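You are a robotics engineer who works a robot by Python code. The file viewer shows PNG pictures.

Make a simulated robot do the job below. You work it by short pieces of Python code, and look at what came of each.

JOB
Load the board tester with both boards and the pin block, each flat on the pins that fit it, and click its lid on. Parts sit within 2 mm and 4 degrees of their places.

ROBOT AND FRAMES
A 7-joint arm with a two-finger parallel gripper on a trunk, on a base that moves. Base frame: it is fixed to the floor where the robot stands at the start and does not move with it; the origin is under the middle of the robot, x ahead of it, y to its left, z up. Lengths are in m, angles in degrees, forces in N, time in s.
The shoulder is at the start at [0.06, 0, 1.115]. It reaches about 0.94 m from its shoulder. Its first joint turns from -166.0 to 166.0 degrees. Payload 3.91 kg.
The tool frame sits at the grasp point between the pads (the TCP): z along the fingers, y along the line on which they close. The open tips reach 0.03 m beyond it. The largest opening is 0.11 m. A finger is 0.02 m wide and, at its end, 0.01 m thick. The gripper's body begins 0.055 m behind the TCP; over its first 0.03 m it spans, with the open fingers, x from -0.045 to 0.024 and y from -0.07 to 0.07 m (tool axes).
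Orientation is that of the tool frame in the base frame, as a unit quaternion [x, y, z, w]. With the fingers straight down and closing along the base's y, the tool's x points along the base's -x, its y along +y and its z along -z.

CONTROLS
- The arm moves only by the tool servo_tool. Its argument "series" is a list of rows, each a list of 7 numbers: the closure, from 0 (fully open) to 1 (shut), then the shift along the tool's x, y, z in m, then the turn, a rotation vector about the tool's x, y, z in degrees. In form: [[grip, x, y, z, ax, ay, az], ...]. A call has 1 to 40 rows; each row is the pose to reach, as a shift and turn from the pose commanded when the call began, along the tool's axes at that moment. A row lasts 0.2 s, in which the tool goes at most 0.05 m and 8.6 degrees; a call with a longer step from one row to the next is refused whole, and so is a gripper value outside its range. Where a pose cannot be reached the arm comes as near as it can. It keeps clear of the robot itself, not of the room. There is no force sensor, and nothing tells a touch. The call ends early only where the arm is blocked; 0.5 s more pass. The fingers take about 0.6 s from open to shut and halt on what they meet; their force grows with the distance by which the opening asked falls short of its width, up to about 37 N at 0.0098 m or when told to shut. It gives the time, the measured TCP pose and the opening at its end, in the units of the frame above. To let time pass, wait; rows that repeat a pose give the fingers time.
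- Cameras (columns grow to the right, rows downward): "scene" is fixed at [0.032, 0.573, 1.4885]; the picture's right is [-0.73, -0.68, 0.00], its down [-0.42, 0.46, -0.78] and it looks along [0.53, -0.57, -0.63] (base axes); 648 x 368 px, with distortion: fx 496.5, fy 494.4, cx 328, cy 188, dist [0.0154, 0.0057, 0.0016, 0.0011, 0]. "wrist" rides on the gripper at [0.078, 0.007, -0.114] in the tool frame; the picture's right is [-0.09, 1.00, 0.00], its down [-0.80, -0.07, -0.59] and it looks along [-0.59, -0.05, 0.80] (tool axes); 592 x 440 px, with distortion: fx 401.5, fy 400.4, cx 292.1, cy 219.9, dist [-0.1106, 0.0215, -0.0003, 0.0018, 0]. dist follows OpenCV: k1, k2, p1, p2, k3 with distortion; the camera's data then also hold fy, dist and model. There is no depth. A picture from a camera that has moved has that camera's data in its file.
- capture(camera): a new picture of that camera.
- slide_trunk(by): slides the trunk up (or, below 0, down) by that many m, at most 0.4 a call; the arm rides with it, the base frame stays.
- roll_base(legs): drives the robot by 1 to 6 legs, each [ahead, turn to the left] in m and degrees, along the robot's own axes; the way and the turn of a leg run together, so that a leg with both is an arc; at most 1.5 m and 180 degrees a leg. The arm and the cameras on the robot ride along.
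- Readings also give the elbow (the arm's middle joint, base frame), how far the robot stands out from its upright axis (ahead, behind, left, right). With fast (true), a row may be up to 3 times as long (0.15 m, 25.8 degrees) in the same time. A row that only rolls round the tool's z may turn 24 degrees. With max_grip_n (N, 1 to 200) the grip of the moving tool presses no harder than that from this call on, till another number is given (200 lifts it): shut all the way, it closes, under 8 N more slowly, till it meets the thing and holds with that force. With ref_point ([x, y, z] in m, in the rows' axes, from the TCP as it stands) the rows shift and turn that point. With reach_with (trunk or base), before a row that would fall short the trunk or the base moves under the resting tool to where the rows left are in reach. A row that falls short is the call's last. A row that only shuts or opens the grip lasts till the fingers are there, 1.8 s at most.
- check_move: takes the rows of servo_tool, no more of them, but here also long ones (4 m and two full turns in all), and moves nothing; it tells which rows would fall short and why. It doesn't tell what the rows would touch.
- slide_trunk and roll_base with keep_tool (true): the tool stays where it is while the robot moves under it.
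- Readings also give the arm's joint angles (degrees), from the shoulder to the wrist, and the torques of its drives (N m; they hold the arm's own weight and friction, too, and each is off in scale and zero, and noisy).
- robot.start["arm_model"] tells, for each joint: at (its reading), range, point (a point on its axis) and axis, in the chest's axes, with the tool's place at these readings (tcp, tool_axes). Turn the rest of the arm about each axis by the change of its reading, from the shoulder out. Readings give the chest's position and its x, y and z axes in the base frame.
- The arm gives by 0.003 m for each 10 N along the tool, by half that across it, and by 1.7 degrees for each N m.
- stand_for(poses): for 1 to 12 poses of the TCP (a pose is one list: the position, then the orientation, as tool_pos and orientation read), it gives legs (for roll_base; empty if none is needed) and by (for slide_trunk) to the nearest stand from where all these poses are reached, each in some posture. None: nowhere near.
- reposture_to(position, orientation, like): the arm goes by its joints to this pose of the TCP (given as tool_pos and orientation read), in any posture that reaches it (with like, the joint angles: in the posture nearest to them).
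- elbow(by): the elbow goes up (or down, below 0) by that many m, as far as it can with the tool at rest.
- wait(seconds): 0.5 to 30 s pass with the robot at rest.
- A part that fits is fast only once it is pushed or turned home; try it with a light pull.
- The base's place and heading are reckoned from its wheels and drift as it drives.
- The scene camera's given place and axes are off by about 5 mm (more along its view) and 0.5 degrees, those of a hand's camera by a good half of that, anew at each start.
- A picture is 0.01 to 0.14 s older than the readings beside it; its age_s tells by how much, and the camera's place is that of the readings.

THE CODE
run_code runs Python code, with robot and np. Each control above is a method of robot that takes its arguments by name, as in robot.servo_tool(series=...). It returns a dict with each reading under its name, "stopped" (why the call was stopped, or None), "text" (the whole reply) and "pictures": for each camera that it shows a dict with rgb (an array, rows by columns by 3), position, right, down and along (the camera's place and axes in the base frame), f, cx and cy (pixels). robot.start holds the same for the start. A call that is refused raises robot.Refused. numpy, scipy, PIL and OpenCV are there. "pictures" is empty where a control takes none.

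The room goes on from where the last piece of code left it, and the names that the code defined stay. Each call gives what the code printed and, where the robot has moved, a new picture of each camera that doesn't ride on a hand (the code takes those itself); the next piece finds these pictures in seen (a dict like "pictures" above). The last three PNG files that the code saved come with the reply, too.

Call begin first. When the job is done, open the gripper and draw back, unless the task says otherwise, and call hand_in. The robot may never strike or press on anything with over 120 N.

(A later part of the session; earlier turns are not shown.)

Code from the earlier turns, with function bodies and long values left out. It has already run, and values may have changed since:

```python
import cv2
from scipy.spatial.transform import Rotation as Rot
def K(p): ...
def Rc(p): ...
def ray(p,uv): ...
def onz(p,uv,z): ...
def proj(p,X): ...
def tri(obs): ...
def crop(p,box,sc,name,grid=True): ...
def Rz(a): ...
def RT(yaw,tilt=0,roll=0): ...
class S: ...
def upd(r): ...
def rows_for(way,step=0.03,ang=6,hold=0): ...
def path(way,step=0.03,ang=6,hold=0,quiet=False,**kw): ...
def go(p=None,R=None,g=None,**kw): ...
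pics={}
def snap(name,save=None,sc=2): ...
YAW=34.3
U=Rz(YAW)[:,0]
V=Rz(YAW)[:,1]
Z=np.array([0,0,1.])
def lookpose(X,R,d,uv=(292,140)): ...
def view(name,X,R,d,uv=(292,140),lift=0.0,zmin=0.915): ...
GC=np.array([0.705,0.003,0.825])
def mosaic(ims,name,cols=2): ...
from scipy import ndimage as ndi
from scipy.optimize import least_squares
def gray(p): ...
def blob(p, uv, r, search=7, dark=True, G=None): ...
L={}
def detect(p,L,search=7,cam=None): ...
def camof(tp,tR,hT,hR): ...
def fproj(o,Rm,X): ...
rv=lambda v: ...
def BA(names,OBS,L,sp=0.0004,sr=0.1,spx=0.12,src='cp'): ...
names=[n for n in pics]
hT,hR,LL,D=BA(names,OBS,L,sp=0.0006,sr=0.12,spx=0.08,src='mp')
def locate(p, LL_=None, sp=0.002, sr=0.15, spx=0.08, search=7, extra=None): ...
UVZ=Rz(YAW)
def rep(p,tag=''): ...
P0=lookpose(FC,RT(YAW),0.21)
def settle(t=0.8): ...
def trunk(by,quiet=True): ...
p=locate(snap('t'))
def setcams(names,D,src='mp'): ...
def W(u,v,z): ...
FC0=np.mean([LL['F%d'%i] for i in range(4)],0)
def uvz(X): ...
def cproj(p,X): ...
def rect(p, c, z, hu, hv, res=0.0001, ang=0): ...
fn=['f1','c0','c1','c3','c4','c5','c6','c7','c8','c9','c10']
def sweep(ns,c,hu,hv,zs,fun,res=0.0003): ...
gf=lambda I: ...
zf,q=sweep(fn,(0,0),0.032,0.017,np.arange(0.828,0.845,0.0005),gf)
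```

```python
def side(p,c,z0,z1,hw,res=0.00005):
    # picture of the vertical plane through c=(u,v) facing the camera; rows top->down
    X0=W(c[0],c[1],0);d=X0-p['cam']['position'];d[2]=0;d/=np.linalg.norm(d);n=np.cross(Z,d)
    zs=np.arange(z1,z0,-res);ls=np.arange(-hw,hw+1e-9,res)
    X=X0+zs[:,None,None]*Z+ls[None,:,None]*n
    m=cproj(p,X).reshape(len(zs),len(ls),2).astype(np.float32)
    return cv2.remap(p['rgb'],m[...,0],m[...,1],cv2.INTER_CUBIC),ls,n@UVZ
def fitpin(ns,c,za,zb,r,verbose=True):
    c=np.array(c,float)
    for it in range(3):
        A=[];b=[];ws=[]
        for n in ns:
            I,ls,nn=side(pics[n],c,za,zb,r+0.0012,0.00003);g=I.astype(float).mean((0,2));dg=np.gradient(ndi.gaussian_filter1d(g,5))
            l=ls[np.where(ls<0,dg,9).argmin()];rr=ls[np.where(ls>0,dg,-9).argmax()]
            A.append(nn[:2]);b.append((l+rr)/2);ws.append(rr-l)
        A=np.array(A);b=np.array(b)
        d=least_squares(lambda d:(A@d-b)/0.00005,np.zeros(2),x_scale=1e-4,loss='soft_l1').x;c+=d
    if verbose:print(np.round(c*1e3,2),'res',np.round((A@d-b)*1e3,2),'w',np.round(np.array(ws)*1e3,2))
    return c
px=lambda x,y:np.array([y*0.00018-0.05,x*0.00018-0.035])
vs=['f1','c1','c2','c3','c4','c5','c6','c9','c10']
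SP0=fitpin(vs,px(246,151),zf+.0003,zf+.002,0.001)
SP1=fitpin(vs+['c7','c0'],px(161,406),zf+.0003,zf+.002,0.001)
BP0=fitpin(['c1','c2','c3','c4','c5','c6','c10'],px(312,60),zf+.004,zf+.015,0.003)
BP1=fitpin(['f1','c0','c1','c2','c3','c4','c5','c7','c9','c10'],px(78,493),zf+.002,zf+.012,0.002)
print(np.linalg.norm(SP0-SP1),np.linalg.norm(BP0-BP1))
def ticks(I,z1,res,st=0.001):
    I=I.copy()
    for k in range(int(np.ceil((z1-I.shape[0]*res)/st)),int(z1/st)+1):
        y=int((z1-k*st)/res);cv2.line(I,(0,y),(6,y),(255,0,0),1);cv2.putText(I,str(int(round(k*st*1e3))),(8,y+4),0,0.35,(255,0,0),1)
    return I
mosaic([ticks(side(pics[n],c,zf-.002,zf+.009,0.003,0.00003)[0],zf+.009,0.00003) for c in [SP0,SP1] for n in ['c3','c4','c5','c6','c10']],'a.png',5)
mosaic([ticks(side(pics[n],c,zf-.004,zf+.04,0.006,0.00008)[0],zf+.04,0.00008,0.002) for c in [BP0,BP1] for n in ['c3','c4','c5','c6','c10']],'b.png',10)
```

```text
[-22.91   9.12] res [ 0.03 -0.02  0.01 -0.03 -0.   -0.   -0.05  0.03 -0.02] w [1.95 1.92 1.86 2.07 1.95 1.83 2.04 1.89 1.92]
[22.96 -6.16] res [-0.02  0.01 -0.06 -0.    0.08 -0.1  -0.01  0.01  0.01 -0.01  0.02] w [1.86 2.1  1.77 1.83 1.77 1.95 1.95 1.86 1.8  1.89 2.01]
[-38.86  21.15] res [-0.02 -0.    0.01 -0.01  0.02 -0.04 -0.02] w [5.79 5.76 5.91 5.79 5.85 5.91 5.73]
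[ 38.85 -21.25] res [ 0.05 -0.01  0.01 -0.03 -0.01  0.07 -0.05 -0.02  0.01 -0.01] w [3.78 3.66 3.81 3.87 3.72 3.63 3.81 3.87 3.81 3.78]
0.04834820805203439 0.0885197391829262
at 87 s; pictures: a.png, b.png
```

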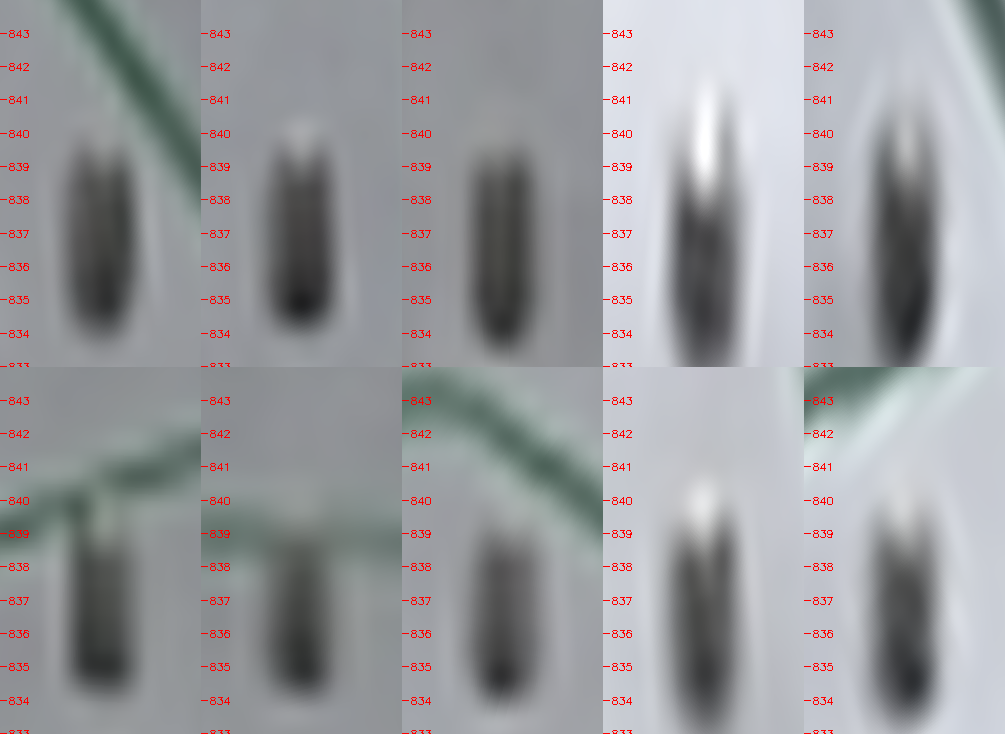

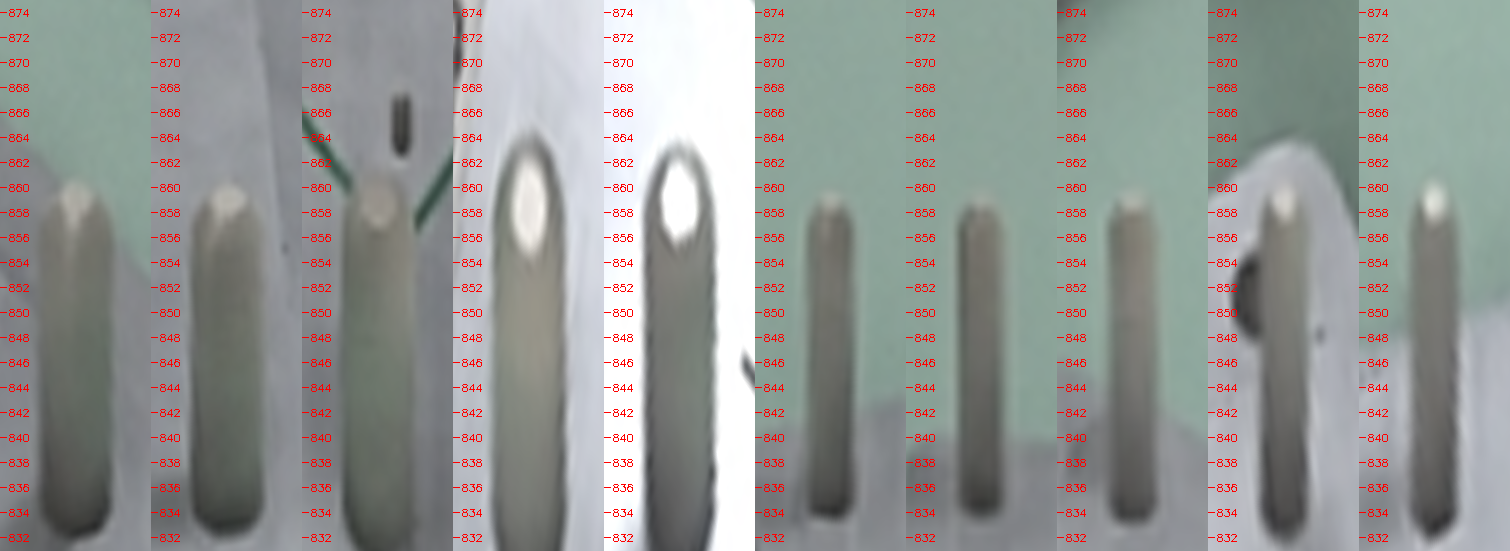

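```python
def view(name,X,R,d,uv=(292,140),zmin=0.915):
    p=lookpose(X,R,d,uv)
    while p[2]<zmin:
        d+=0.005;p=lookpose(X,R,d,uv)
    go(p,R,quiet=True);settle(0.5)
    p=snap(name);p['mp']=0.4*p['cp']+0.6*p['tp'];return p
go(S.cp+Z*.02,quiet=True)
AC=W(0.03,-0.16,0.825)
vv=[(0,0,0,0.33,(292,140),AC),(0,-25,0,0.27,(292,140),AC),(30,-10,0,0.26,(292,130),AC),(-30,-10,0,0.27,(292,130),AC),(-70,-10,0,0.26,(292,130),AC),(0,12,0,0.27,(292,110),AC),(0,0,0,0.24,(292,100),GC)]
for i,(dy,t,ro,d,uv,X) in enumerate(vv):
    R=RT(YAW+dy,t,ro)
    c=robot.check_move(series=rows_for([(lookpose(X,R,d,uv),R,0)]))['text']
    if 'every row' not in c: print(i,c);continue
    view('a%d'%i,X,R,d,uv,zmin=0.925)
an=[n for n in pics if n[0]=='a']
mosaic([pics[n]['rgb'][:290] for n in an],'a.png',3)
```

```text
at 103 s; pictures: scene, a.png
```

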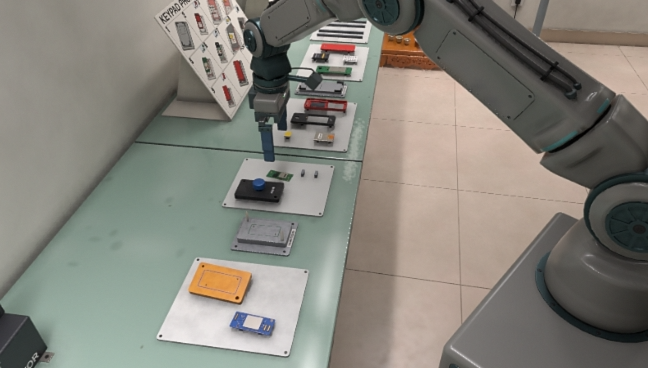

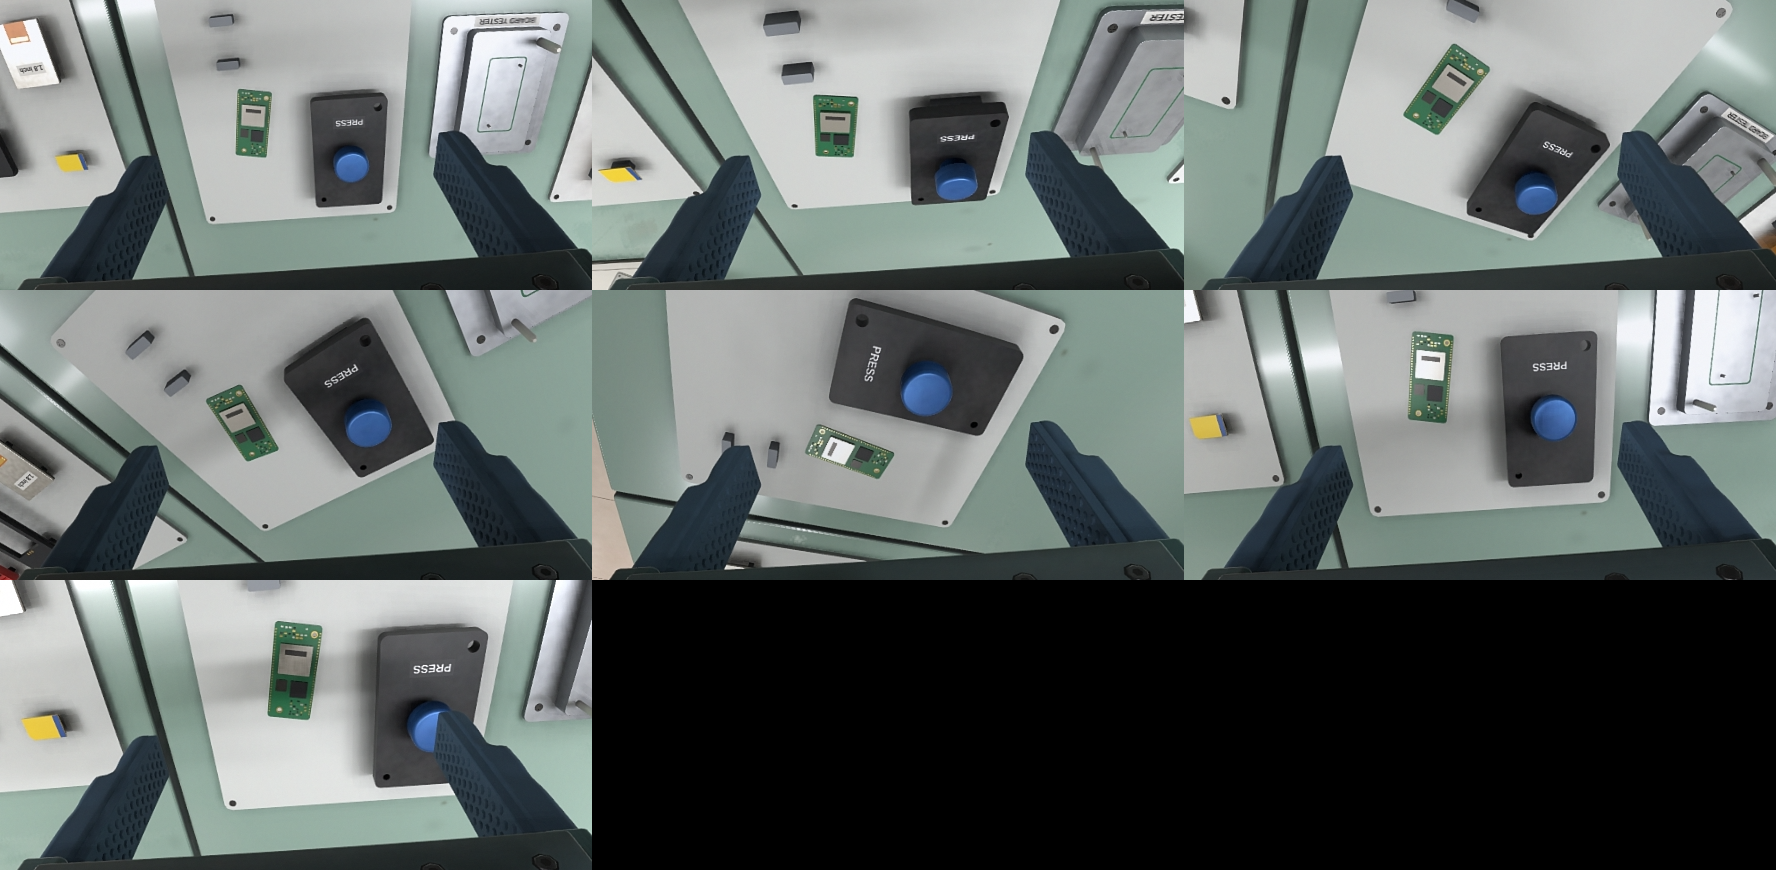

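```python
RAD={'F':0.0025,'A':0.0021,'B':0.0021,'G':0.0019,'H':0.0019}
def detect(p,L,search=7,cam=None):
    o={};cam=cam or p
    for n,X in L.items():
        dd=(X-cam['position'])@Rc(cam)
        if dd[2]<0.05 or np.hypot(dd[0],dd[1])/dd[2]>1: continue
        uv=proj(cam,X)[0];r=401*RAD[n[0]]/np.linalg.norm(dd)
        try:
            if n[0]=='G':
                I=p['rgb'].astype(float);G=255*I[...,0]/(I[...,1]+I[...,0]+20)*2
                b=blob(p,uv,r,min(search,4),dark=False,G=G)
            elif n[0]=='H':
                I=p['rgb'].astype(float);G=255*I[...,0]/(I[...,2]+I[...,0]+20)*2
                b=blob(p,uv,r,min(search,4),dark=False,G=G)
            else: b=blob(p,uv,r,search)
        except Exception as e: b=None
        if b and b['res']<0.25 and b['con']>25 and 0.75<b['b']/r<1.45 and b['a']/b['b']>0.45: o[n]=b['c']
    return o
g1=pics['g1']
L['G0']=onz(g1['cam'],(317.3,95.8),0.824)[0];L['G1']=onz(g1['cam'],(281,169.2),0.824)[0]
L['A2']=W(-0.0955,-0.0755,0.823);L['A3']=W(-0.0965,-0.2388,0.823)
for n in an: locate(pics[n],{k:L[k] for k in L if k[0]!='G'})
names=[n for n in pics if n not in('t','b1')]
OBS={n:detect(pics[n],L,4,pics[n]['cam']) for n in names}
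print({n:list(OBS[n]) for n in names})
hT,hR,LL,D=BA(names,OBS,L,sp=0.0006,sr=0.12,spx=0.08,src='mp');setcams(names,D)
for k in LL: print(k,np.round(uvz(LL[k])*1e3,2))
print(np.linalg.norm(LL['G0']-LL['G1']))
gc=uvz((LL['G0']+LL['G1'])/2)
mosaic([rect(pics[n],gc,gc[2],0.035,0.022,0.00012) for n in an+['g1']],'a.png',4)
```

```text
{'o1': ['F2', 'F3', 'A1', 'B0'], 'o2': ['F0', 'F1', 'F2', 'F3', 'A0', 'A1', 'B0', 'B1', 'G0', 'G1'], 'f1': ['F0', 'F1', 'F2', 'F3', 'A1', 'B0'], 'l1': ['F2', 'F3', 'A1', 'G0', 'G1'], 'g1': ['F3', 'A0', 'G0', 'G1'], 'k1': ['F2', 'B0'], 'c0': ['F0', 'F1', 'F2', 'F3', 'A1', 'B0', 'G0'], 'c1': ['F1', 'F2', 'F3'], 'c2': ['F0', 'F2', 'F3', 'B0'], 'c3': ['F0', 'F1', 'F2', 'F3', 'B0'], 'c4': ['F0', 'F1', 'F2', 'F3', 'A1', 'B0', 'G0'], 'c5': ['F0', 'F1', 'F2', 'F3', 'A1'], 'c6': ['F0', 'F1', 'F2', 'A1'], 'c7': ['F0', 'F1', 'F2', 'F3'], 'c8': ['F0', 'F1', 'F2', 'F3', 'A1', 'B0', 'G1'], 'c9': ['F0', 'F1', 'F2', 'F3', 'A0', 'A1', 'B0', 'G1'], 'c10': ['F0', 'F1', 'F2', 'F3', 'A1', 'B0'], 'c11': ['F0', 'F1', 'F2', 'F3', 'A0', 'A1', 'B0', 'B1', 'G0', 'G1'], 'a0': ['F0', 'F2', 'A0', 'A1', 'B0', 'G0', 'G1'], 'a1': ['F0', 'A0', 'A1', 'G0', 'G1'], 'a2': ['F0', 'F3', 'G0', 'G1'], 'a3': ['F3', 'A0', 'G0', 'G1'], 'a4': ['A0', 'A3', 'G1'], 'a5': ['F2', 'F3', 'A0', 'A1', 'G0', 'G1'], 'a6': ['F3', 'A0', 'G0', 'G1']}
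cost 71.66641704532162 px rms 0.039017394260128534 he [-0.5762 -2.6365  0.2876] [-0.1461  0.214  -0.129 ] sd [0.4033 0.3371 0.7933] [0.0535 0.076  0.0754]
F0 [-46.41 -37.64 823.91]
F1 [-45.81  38.46 823.85]
F2 [ 46.31  37.72 823.83]
F3 [ 45.76 -38.45 823.74]
A0 [ 102.35 -240.38  823.63]
A1 [103.57 -77.   823.75]
B0 [104.83  80.36 823.72]
B1 [105.86 243.53 824.18]
G0 [  -7.53 -176.18  824.64]
G1 [  34.8  -199.82  824.54]
0.04847997793569321
at 103 s; pictures: a.png
```

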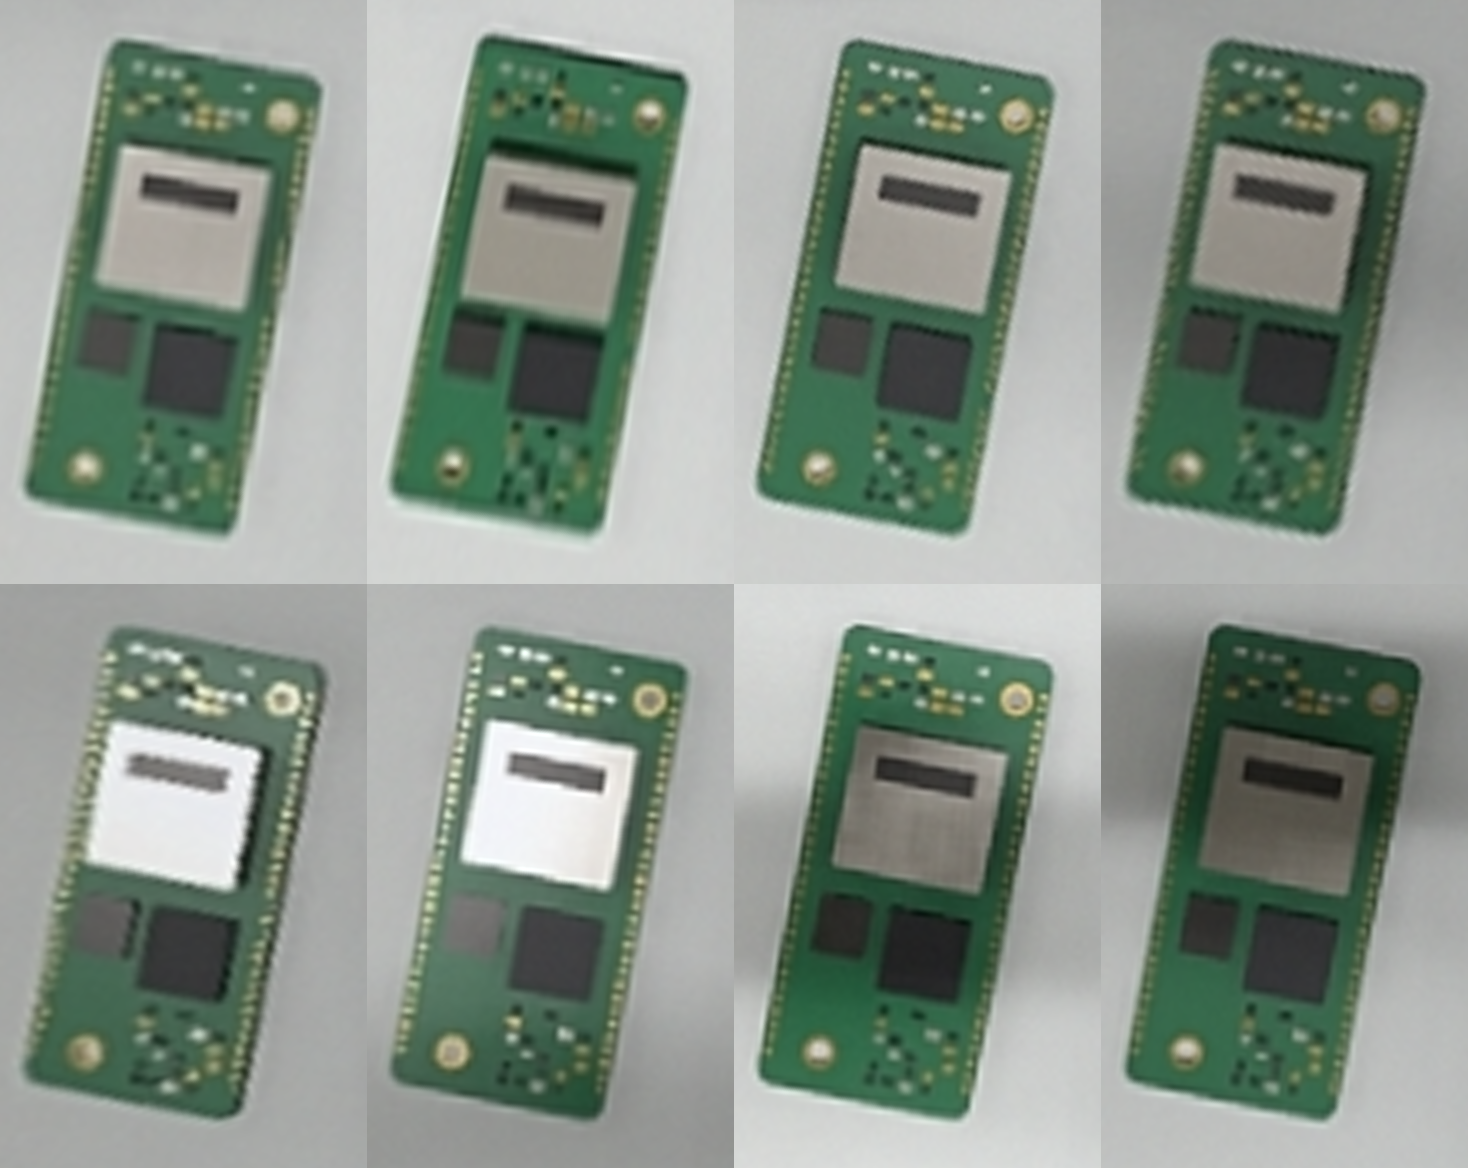

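```python
L.update(LL)
zf,q=sweep(fn,(0,0),0.032,0.017,np.arange(0.828,0.845,0.0005),gf);print(zf,q)
SP0=fitpin(vs,SP0,zf+.0003,zf+.002,0.001)
SP1=fitpin(vs+['c7','c0'],SP1,zf+.0003,zf+.002,0.001)
BP0=fitpin(['c1','c2','c3','c4','c5','c6','c10'],BP0,zf+.004,zf+.015,0.003)
BP1=fitpin(['f1','c0','c1','c2','c3','c4','c5','c7','c9','c10'],BP1,zf+.002,zf+.012,0.002)
print(np.linalg.norm(SP0-SP1),np.linalg.norm(BP0-BP1))
ang=lambda a,b:np.degrees(np.arctan2(b[1]-a[1],b[0]-a[0]))
fy=np.mean([ang(uvz(LL['F0']),uvz(LL['F3'])),ang(uvz(LL['F1']),uvz(LL['F2']))]);print('fixture yaw',fy)
r2=lambda a:Rz(a)[:2,:2]
print([np.round(r2(-fy)@x*1e3,2) for x in [SP0,SP1,BP0,BP1]])
gy=ang(uvz(LL['G0']),uvz(LL['G1']))-ang(SP0,SP1)+fy
gcen=gc[:2]-r2(gy-fy)@((SP0+SP1)/2);print(gy,gcen)
Rg=RT(YAW+gy)
go(W(gcen[0],gcen[1],0.8236+0.03+0.04),Rg,g=1-0.025/0.11,hold=2);settle()
p=locate(snap('t1'));rep(p)
def tproj(X): return fproj(hT,hR,X)
def draw(im,pts,box,sc,col=(255,0,0),closed=True,dots=False):
    q=((np.array(pts)-box[:2]+.5)*sc*16).astype(np.int32)
    if dots:
        for a in q: cv2.drawMarker(im,tuple(map(int,a//16)),col,cv2.MARKER_CROSS,9,1)
    else: cv2.polylines(im,[q],closed,col,1,cv2.LINE_AA,4)
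    return im
box=np.array((220,60,380,280));im=crop(p,box,5,None)
w=p['w']/2
for sg in(-1,1): draw(im,tproj([[.01,sg*w,0],[.01,sg*w,.03],[-.01,sg*w,.03],[-.01,sg*w,0]]),box,5,closed=False)
mosaic([im,crop(p,box,5,None)],'a.png')
```

```text
0.8356254905292702 0.9114467801130316
[-22.99   9.2 ] res [ 0.02 -0.04  0.01 -0.02  0.02 -0.01 -0.05  0.01 -0.01] w [1.95 1.95 1.86 2.04 1.95 1.83 2.04 1.92 1.89]
[22.95 -6.18] res [-0.03  0.01 -0.06  0.01  0.08 -0.09  0.01  0.    0.01 -0.02  0.02] w [1.86 2.1  1.77 1.8  1.77 1.98 1.95 1.86 1.8  1.89 2.01]
[-38.96  21.28] res [-0.04 -0.01  0.02 -0.    0.   -0.04 -0.01] w [5.79 5.76 5.91 5.79 5.85 5.91 5.73]
[ 38.87 -21.33] res [ 0.03 -0.01  0.01 -0.03 -0.01  0.08 -0.05 -0.03  0.02 -0.01] w [3.81 3.66 3.81 3.9  3.72 3.66 3.84 3.87 3.84 3.78]
0.048443448659490865 0.08872975563915884
fixture yaw -0.4833246737367426
[array([-23.06,   9.  ]), array([23.  , -5.98]), array([-39.14,  20.95]), array([ 39.04, -21.  ])]
-11.154857690620162 [ 0.0134 -0.1895]
t 104.5 pos [0.702  0.0014 0.8929] err mm [-0.5  1.1 -0.7] rot [ 0.25 -0.07 -0.08] w 0.0252
 vis-cmd uvz [0.41 0.62 0.54] read-cmd [ 0.18  1.33 -0.8 ] rot [-0.   0.  -0.1] ['G0', 'G1'] 0.011
at 105 s; pictures: scene, a.png
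```

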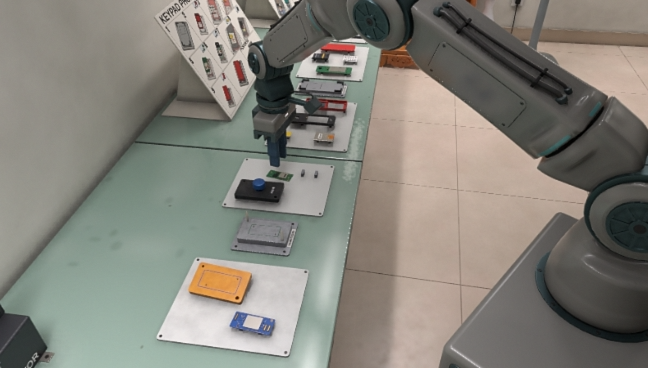

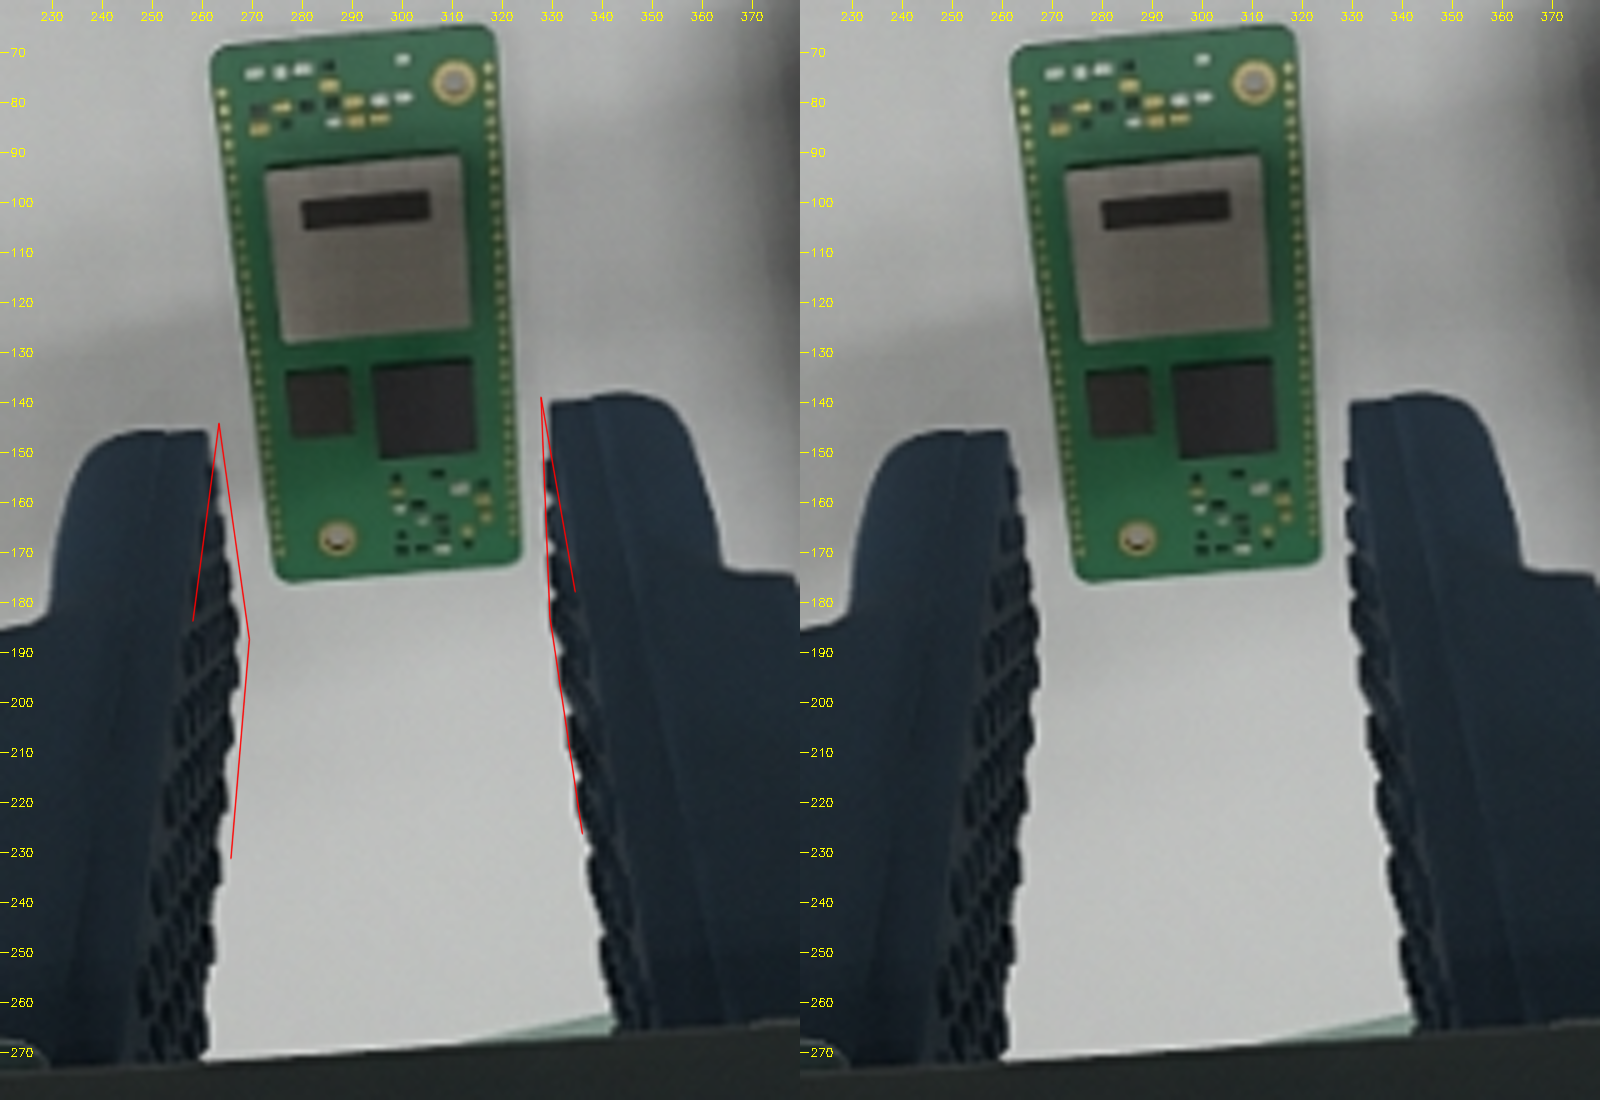

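```python
gw=lambda w:1-w/0.11
def st(tag='',n='t'):
    p=locate(snap(n));print(tag,'cmd',np.round(uvz(p['cp'])*1e3,2),'vis',np.round(uvz(p['vp'])*1e3,2),'read',np.round(uvz(p['tp'])*1e3,1),'rot',np.round(Rot.from_matrix(p['vR']@p['cR'].T).as_rotvec(degrees=True)@UVZ,2),p['ks'],round(p['rms'],3),p['w'],S.r['joint torques'][1:4:2]);return p
go(g=gw(0.036),hold=2,quiet=True)
go(W(gcen[0],gcen[1],0.862),step=0.012,quiet=True);settle();st()
for z in [0.858,0.856,0.855,0.854]:
    go(W(gcen[0],gcen[1],z),quiet=True);settle();p=st()
crop(p,(200,90,400,280),5,'a.png');
```

```text
cmd [  13.37 -189.49  862.  ] vis [  13.27 -188.51  862.29] read [  13.5 -187.9  862.1] rot [ 0.    0.01 -0.05] ['G0', 'G1'] 0.005 0.036 [-26.49, -6.28]
 cmd [  13.37 -189.49  858.  ] vis [  14.34 -188.36  858.15] read [  14.1 -188.8  857. ] rot [ 0.   -0.   -0.06] ['G0', 'G1'] 0.006 0.036 [-26.45, -6.05]
 cmd [  13.37 -189.49  856.  ] vis [  13.38 -188.5   856.19] read [  13.  -188.5  855.5] rot [ 0.    0.   -0.04] ['G0', 'G1'] 0.004 0.036 [-26.44, -6.25]
 cmd [  13.37 -189.49  855.  ] vis [  13.56 -188.47  854.93] read [  14.  -188.6  854. ] rot [-0.   -0.   -0.03] ['G0', 'G1'] 0.004 0.036 [-26.37, -6.2]
 cmd [  13.37 -189.49  854.  ] vis [  13.29 -188.57  854.13] read [  13.5 -188.6  854. ] rot [ 0.    0.01 -0.05] ['G0', 'G1'] 0.005 0.036 [-26.36, -6.05]
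at 113 s; pictures: scene, a.png
```

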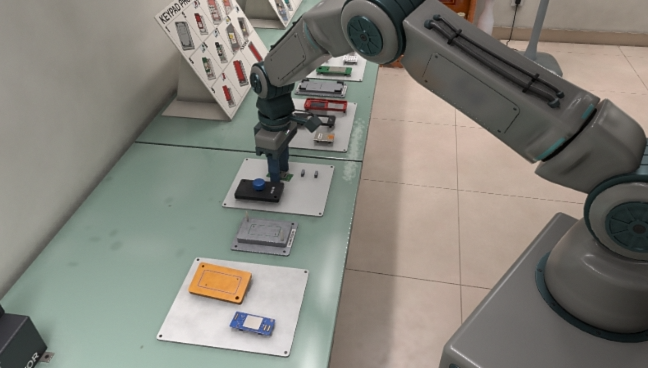

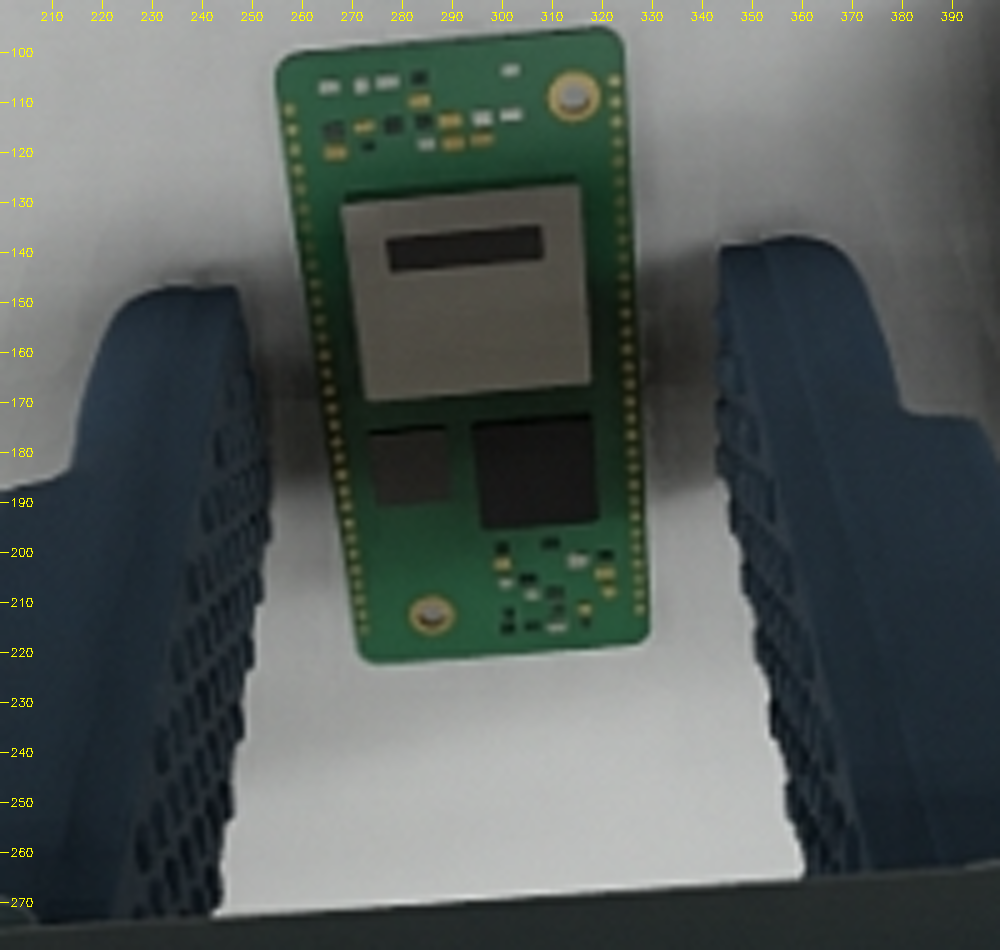

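```python
for z in [0.853,0.852]:
    go(W(gcen[0],gcen[1]-0.001,z),quiet=True);settle();p=st()
```

```text
cmd [  13.37 -190.49  853.  ] vis [  13.59 -189.46  854.21] read [  13.8 -189.2  853.9] rot [ 0.    0.   -0.05] ['G0', 'G1'] 0.005 0.0362 [-24.85, -5.35]
 cmd [  13.37 -190.49  852.  ] vis [  13.58 -189.48  854.24] read [  13.9 -189.1  853.9] rot [ 0.    0.   -0.05] ['G0', 'G1'] 0.005 0.0362 [-23.51, -5.35]
at 116 s; pictures: scene
```

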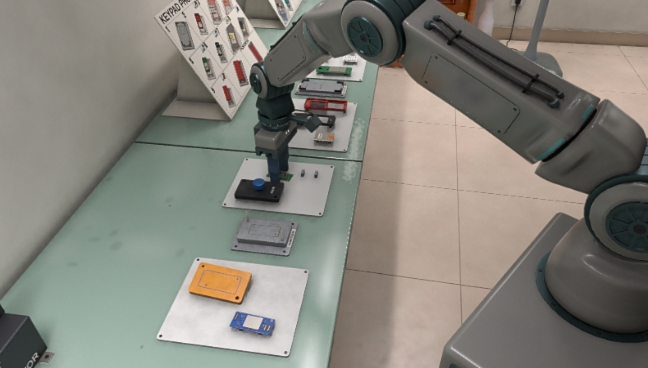

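```python
go(W(gcen[0],gcen[1]-0.001,0.8533),quiet=True);settle();p=st()
go(g=gw(0.028),hold=2,quiet=True,max_grip_n=12);settle(0.5);p=st()
go(g=1,hold=2,quiet=True,max_grip_n=12);settle();p=st(n='gg0')
crop(p,(200,90,400,280),5,'a.png');
```

```text
cmd [  13.37 -190.49  853.3 ] vis [  13.63 -189.48  854.14] read [  13.9 -189.1  853.9] rot [ 0.    0.   -0.05] ['G0', 'G1'] 0.005 0.0359 [-24.79, -5.57]
 cmd [  13.37 -190.49  853.3 ] vis [  13.66 -189.54  854.1 ] read [  14.  -189.2  853.9] rot [ 0.    0.01 -0.09] ['G0', 'G1'] 0.008 0.0304 [-24.21, -5.21]
 cmd [  13.37 -190.49  853.3 ] vis [  13.85 -189.34  853.95] read [  14.  -189.1  853.9] rot [-0.01 -0.01  0.08] ['G0', 'G1'] 0.007 0.0252 [-24.61, -5.39]
at 121 s; pictures: scene, a.png
```

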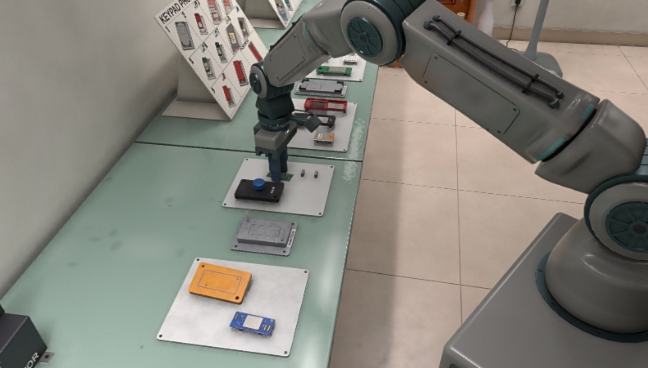

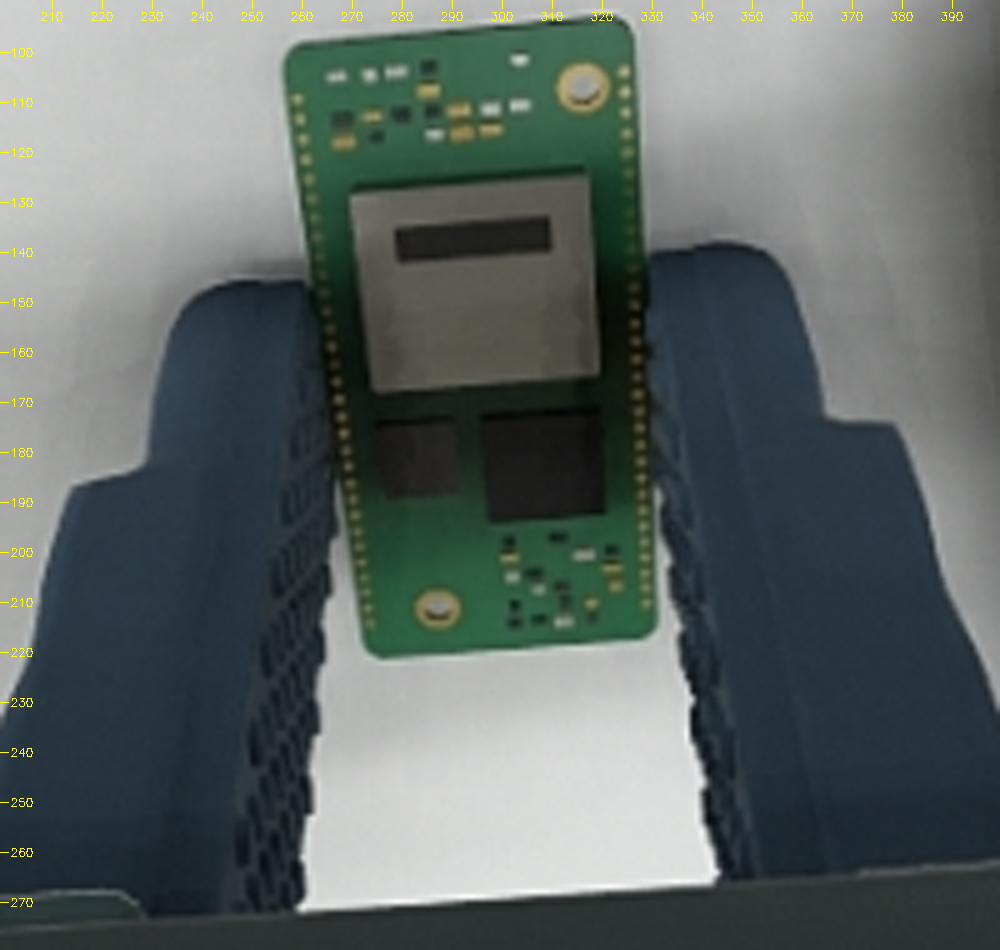

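```python
def inhand(p,pts,key):
    # pts: dict of points in the tool frame -> detected pixels
    return detect(p,pts,4,camof(np.zeros(3),np.eye(3),hT,hR))
p=pics['gg0']
GT={k:p['vR'].T@(LL[k]-p['vp']) for k in('G0','G1')};print(GT,inhand(p,GT,'G'))
go(S.cp+Z*0.006,step=0.002);settle();p=snap('gg1');print(inhand(p,GT,'G'),p['w'])
crop(p,(200,90,400,280),5,'a.png');
```

```text
{'G0': array([0.0235, 0.0088, 0.0293]), 'G1': array([-0.0226, -0.0063,  0.0294])} {'G0': array([316.1029, 107.0924]), 'G1': array([287.134 , 211.3445])}
t 121.6 pos [0.7041 0.0007 0.8597] err mm [1.  1.2 0.4] rot [ 0.    0.   -0.08] w 0.0252
{'G0': array([316.0688, 107.0926]), 'G1': array([287.1284, 211.3215])} 0.0252
at 122 s; pictures: scene, a.png
```

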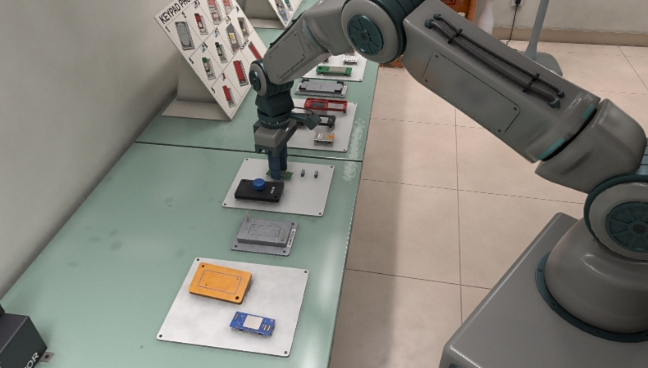

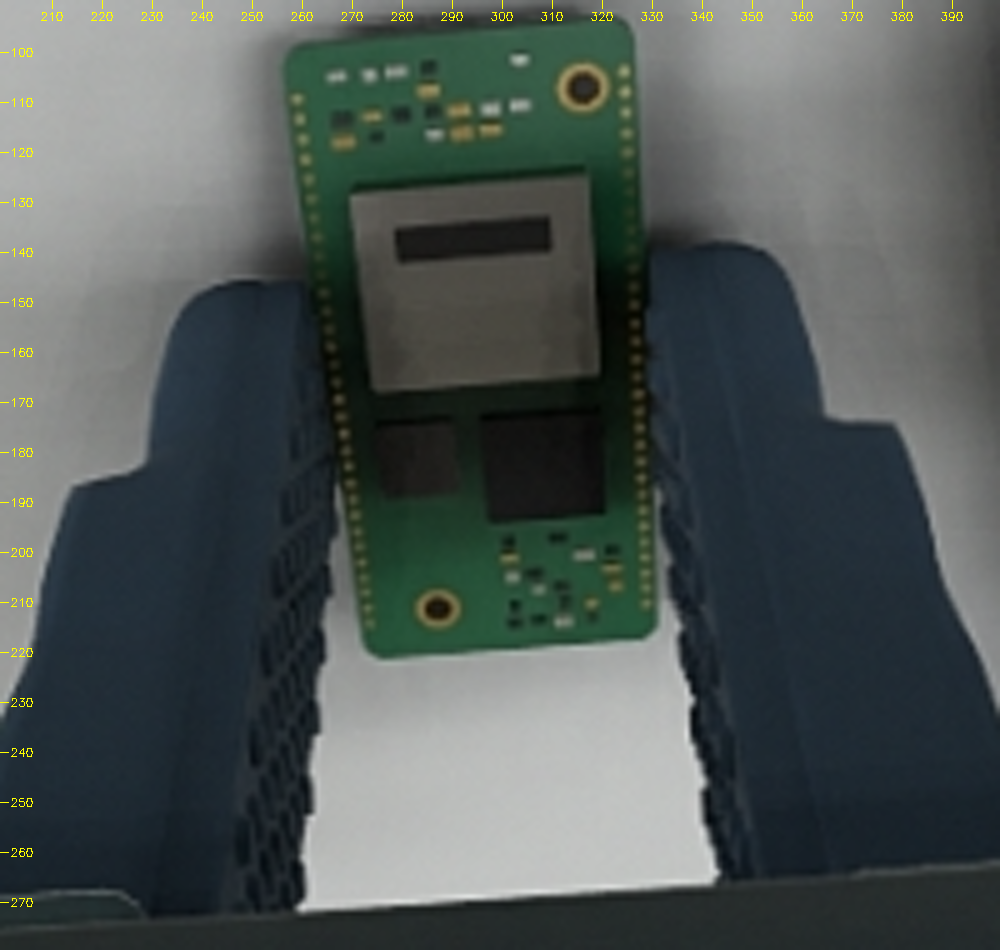

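```python
Gworld={k:LL.pop(k) for k in('G0','G1')}
def target(T0,T1,P0_,P1_,ztop,Rbase=None):
    # tool pose (level) that brings the tool-frame points T0,T1 over the uv points
    R=RT(YAW)
    a=ang(P0_,P1_)-ang((R@T0)@UVZ,(R@T1)@UVZ)
    R=RT(YAW+a);m=(np.array(P0_)+P1_)/2
    return W(m[0],m[1],ztop)-R@(T0+T1)/2,R,a
def holeerr(p,T0,T1,P0_,P1_,z0):
    e=[uvz(p['vp']+p['vR']@T)-np.r_[P,z0] for T,P in((T0,P0_),(T1,P1_))]
    return np.array(e)
pt,Rt,a=target(GT['G0'],GT['G1'],SP0,SP1,zf+0.001);print(uvz(pt),a)
path([(np.r_[S.cp[:2],0.92],S.cR,1),(np.r_[pt[:2],0.92],Rt,1)],step=0.015)
settle();p=st();print(inhand(p,GT,'G'))
go(pt+Z*0.014,step=0.01);settle();p=st();print(inhand(p,GT,'G'));print(holeerr(p,GT['G0'],GT['G1'],SP0,SP1,zf+.001)*1e3)
crop(p,(100,0,500,280),3,'a.png');
```

```text
[0.0004 0.0002 0.866 ] -0.4060887656746601
t 126.5 pos [0.5844 0.1511 0.9221] err mm [-0.5  1.4  2.1] rot [-0.19 -0.18 -0.07] w 0.0051
 cmd [  0.45   0.23 920.  ] vis [  0.27   1.47 921.36] read [  1.    1.6 921.7] rot [-0.23 -0.04 -0.1 ] ['F0', 'F2', 'F3', 'A1', 'B0'] 0.034 0.0002 [-21.81, -5.7]
{}
t 128.6 pos [0.5855 0.1511 0.8795] err mm [ 0.6  1.4 -0.5] rot [-0.19 -0.18 -0.07] w 0.0002
 cmd [  0.45   0.23 879.99] vis [  0.97   0.72 880.1 ] read [  1.5   1.1 879.8] rot [-0.3  -0.14 -0.11] ['F0', 'F1', 'F2', 'F3'] 0.034 0.0002 [-22.66, -5.26]
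{}
[[ 0.5895  0.3939 14.0572]
 [ 0.5937  0.2919 14.1389]]
at 129 s; pictures: scene, a.png
```

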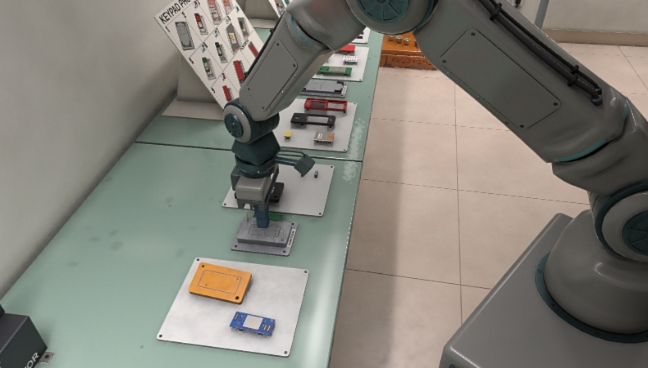

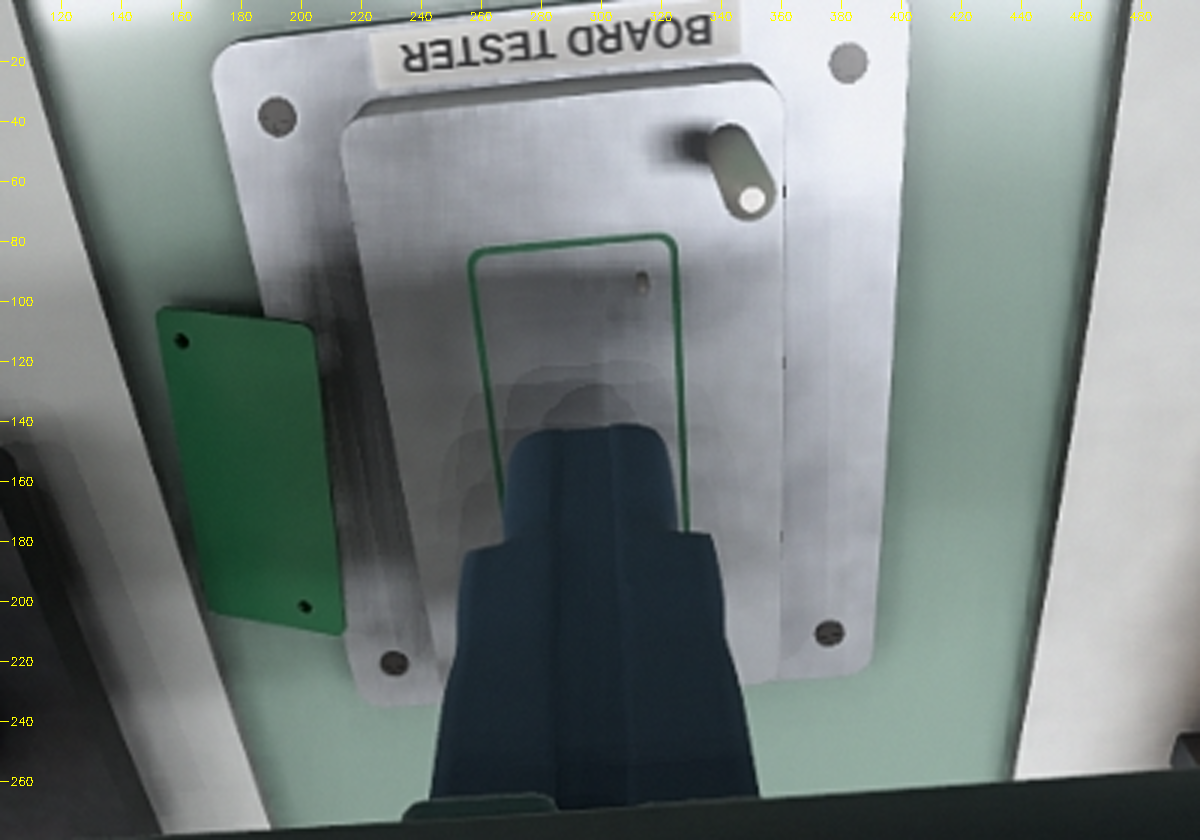

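```python
go(S.cp+Z*0.045,g=0.5,quiet=True);go(g=0,hold=2,quiet=True)
DC=W(0.012,-0.054,0.825)
vv=[(0,0,0,0.21,(292,140),DC),(0,-28,0,0.23,(292,140),DC),(40,-10,0,0.23,(292,130),DC),(-40,-10,0,0.23,(292,130),DC),(0,12,0,0.25,(292,110),DC)]
RC=W(-0.05,-0.2,0.828)
vv+=[(0,0,0,0.33,(292,170),W(-0.05,-0.15,0.828)),(0,-25,0,0.27,(292,130),W(-0.05,-0.16,0.828)),(-40,-15,0,0.28,(292,130),W(-0.05,-0.18,0.828)),(30,-15,0,0.28,(292,130),W(-0.05,-0.16,0.828))]
for i,(dy,t,ro,d,uv,X) in enumerate(vv):
    R=RT(YAW+dy,t,ro)
    c=robot.check_move(series=rows_for([(lookpose(X,R,d,uv),R,0)]))['text']
    if 'every row' not in c: print(i,c);continue
    p=view('d%d'%i,X,R,d,uv,zmin=0.92);rep(locate(p))
dn=[n for n in pics if n[0]=='d']
mosaic([pics[n]['rgb'][:290] for n in dn],'a.png',3)
mosaic([rect(pics[n],(0.012,-0.054),0.825,0.045,0.03,0.00015) for n in dn[:5]],'b.png',5)
```

```text
vis-cmd uvz [-0.89  0.02  0.6 ] read-cmd [-0.83 -0.45 -0.55] rot [ 0.02 -0.01 -0.05] ['F0', 'F1', 'F3', 'A1'] 0.019
 vis-cmd uvz [-1.35  2.06 -1.07] read-cmd [-0.68  1.74 -1.14] rot [-0.17  0.16 -0.18] ['F0', 'F1', 'F2', 'F3', 'A1'] 0.056
 vis-cmd uvz [-0.76  1.52 -0.6 ] read-cmd [ 0.15  1.79 -0.44] rot [-0.03  0.15 -0.41] ['F0', 'F3', 'A1'] 0.049
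 vis-cmd uvz [1.45 2.16 0.47] read-cmd [1.98 2.27 0.56] rot [-0.02 -0.    0.1 ] ['F0', 'F2', 'F3', 'A1'] 0.022
 vis-cmd uvz [1.38 1.76 0.48] read-cmd [1.08 1.12 1.81] rot [0.01 0.01 0.01] ['F3', 'A1'] 0.004
 vis-cmd uvz [-0.74  2.3   0.85] read-cmd [-0.47  0.63  0.88] rot [-0.13 -0.04  0.  ] ['F0', 'F1', 'F3'] 0.031
 vis-cmd uvz [-0.49  0.39  0.54] read-cmd [-0.6  0.4  1.6] rot [-0.01  0.09  0.01] ['F0', 'F1', 'A0', 'A1'] 0.041
 vis-cmd uvz [-0.57  1.31  0.38] read-cmd [-0.22  1.31 -0.16] rot [-0.35  0.03  0.15] ['F3', 'A0', 'A1'] 0.025
 vis-cmd uvz [ 2.76  5.65 -3.38] read-cmd [ 0.68 -1.02  0.74] rot [-0.93 -0.73  0.13] ['F0', 'F3', 'A0'] 0.621
at 154 s; pictures: scene, a.png
```

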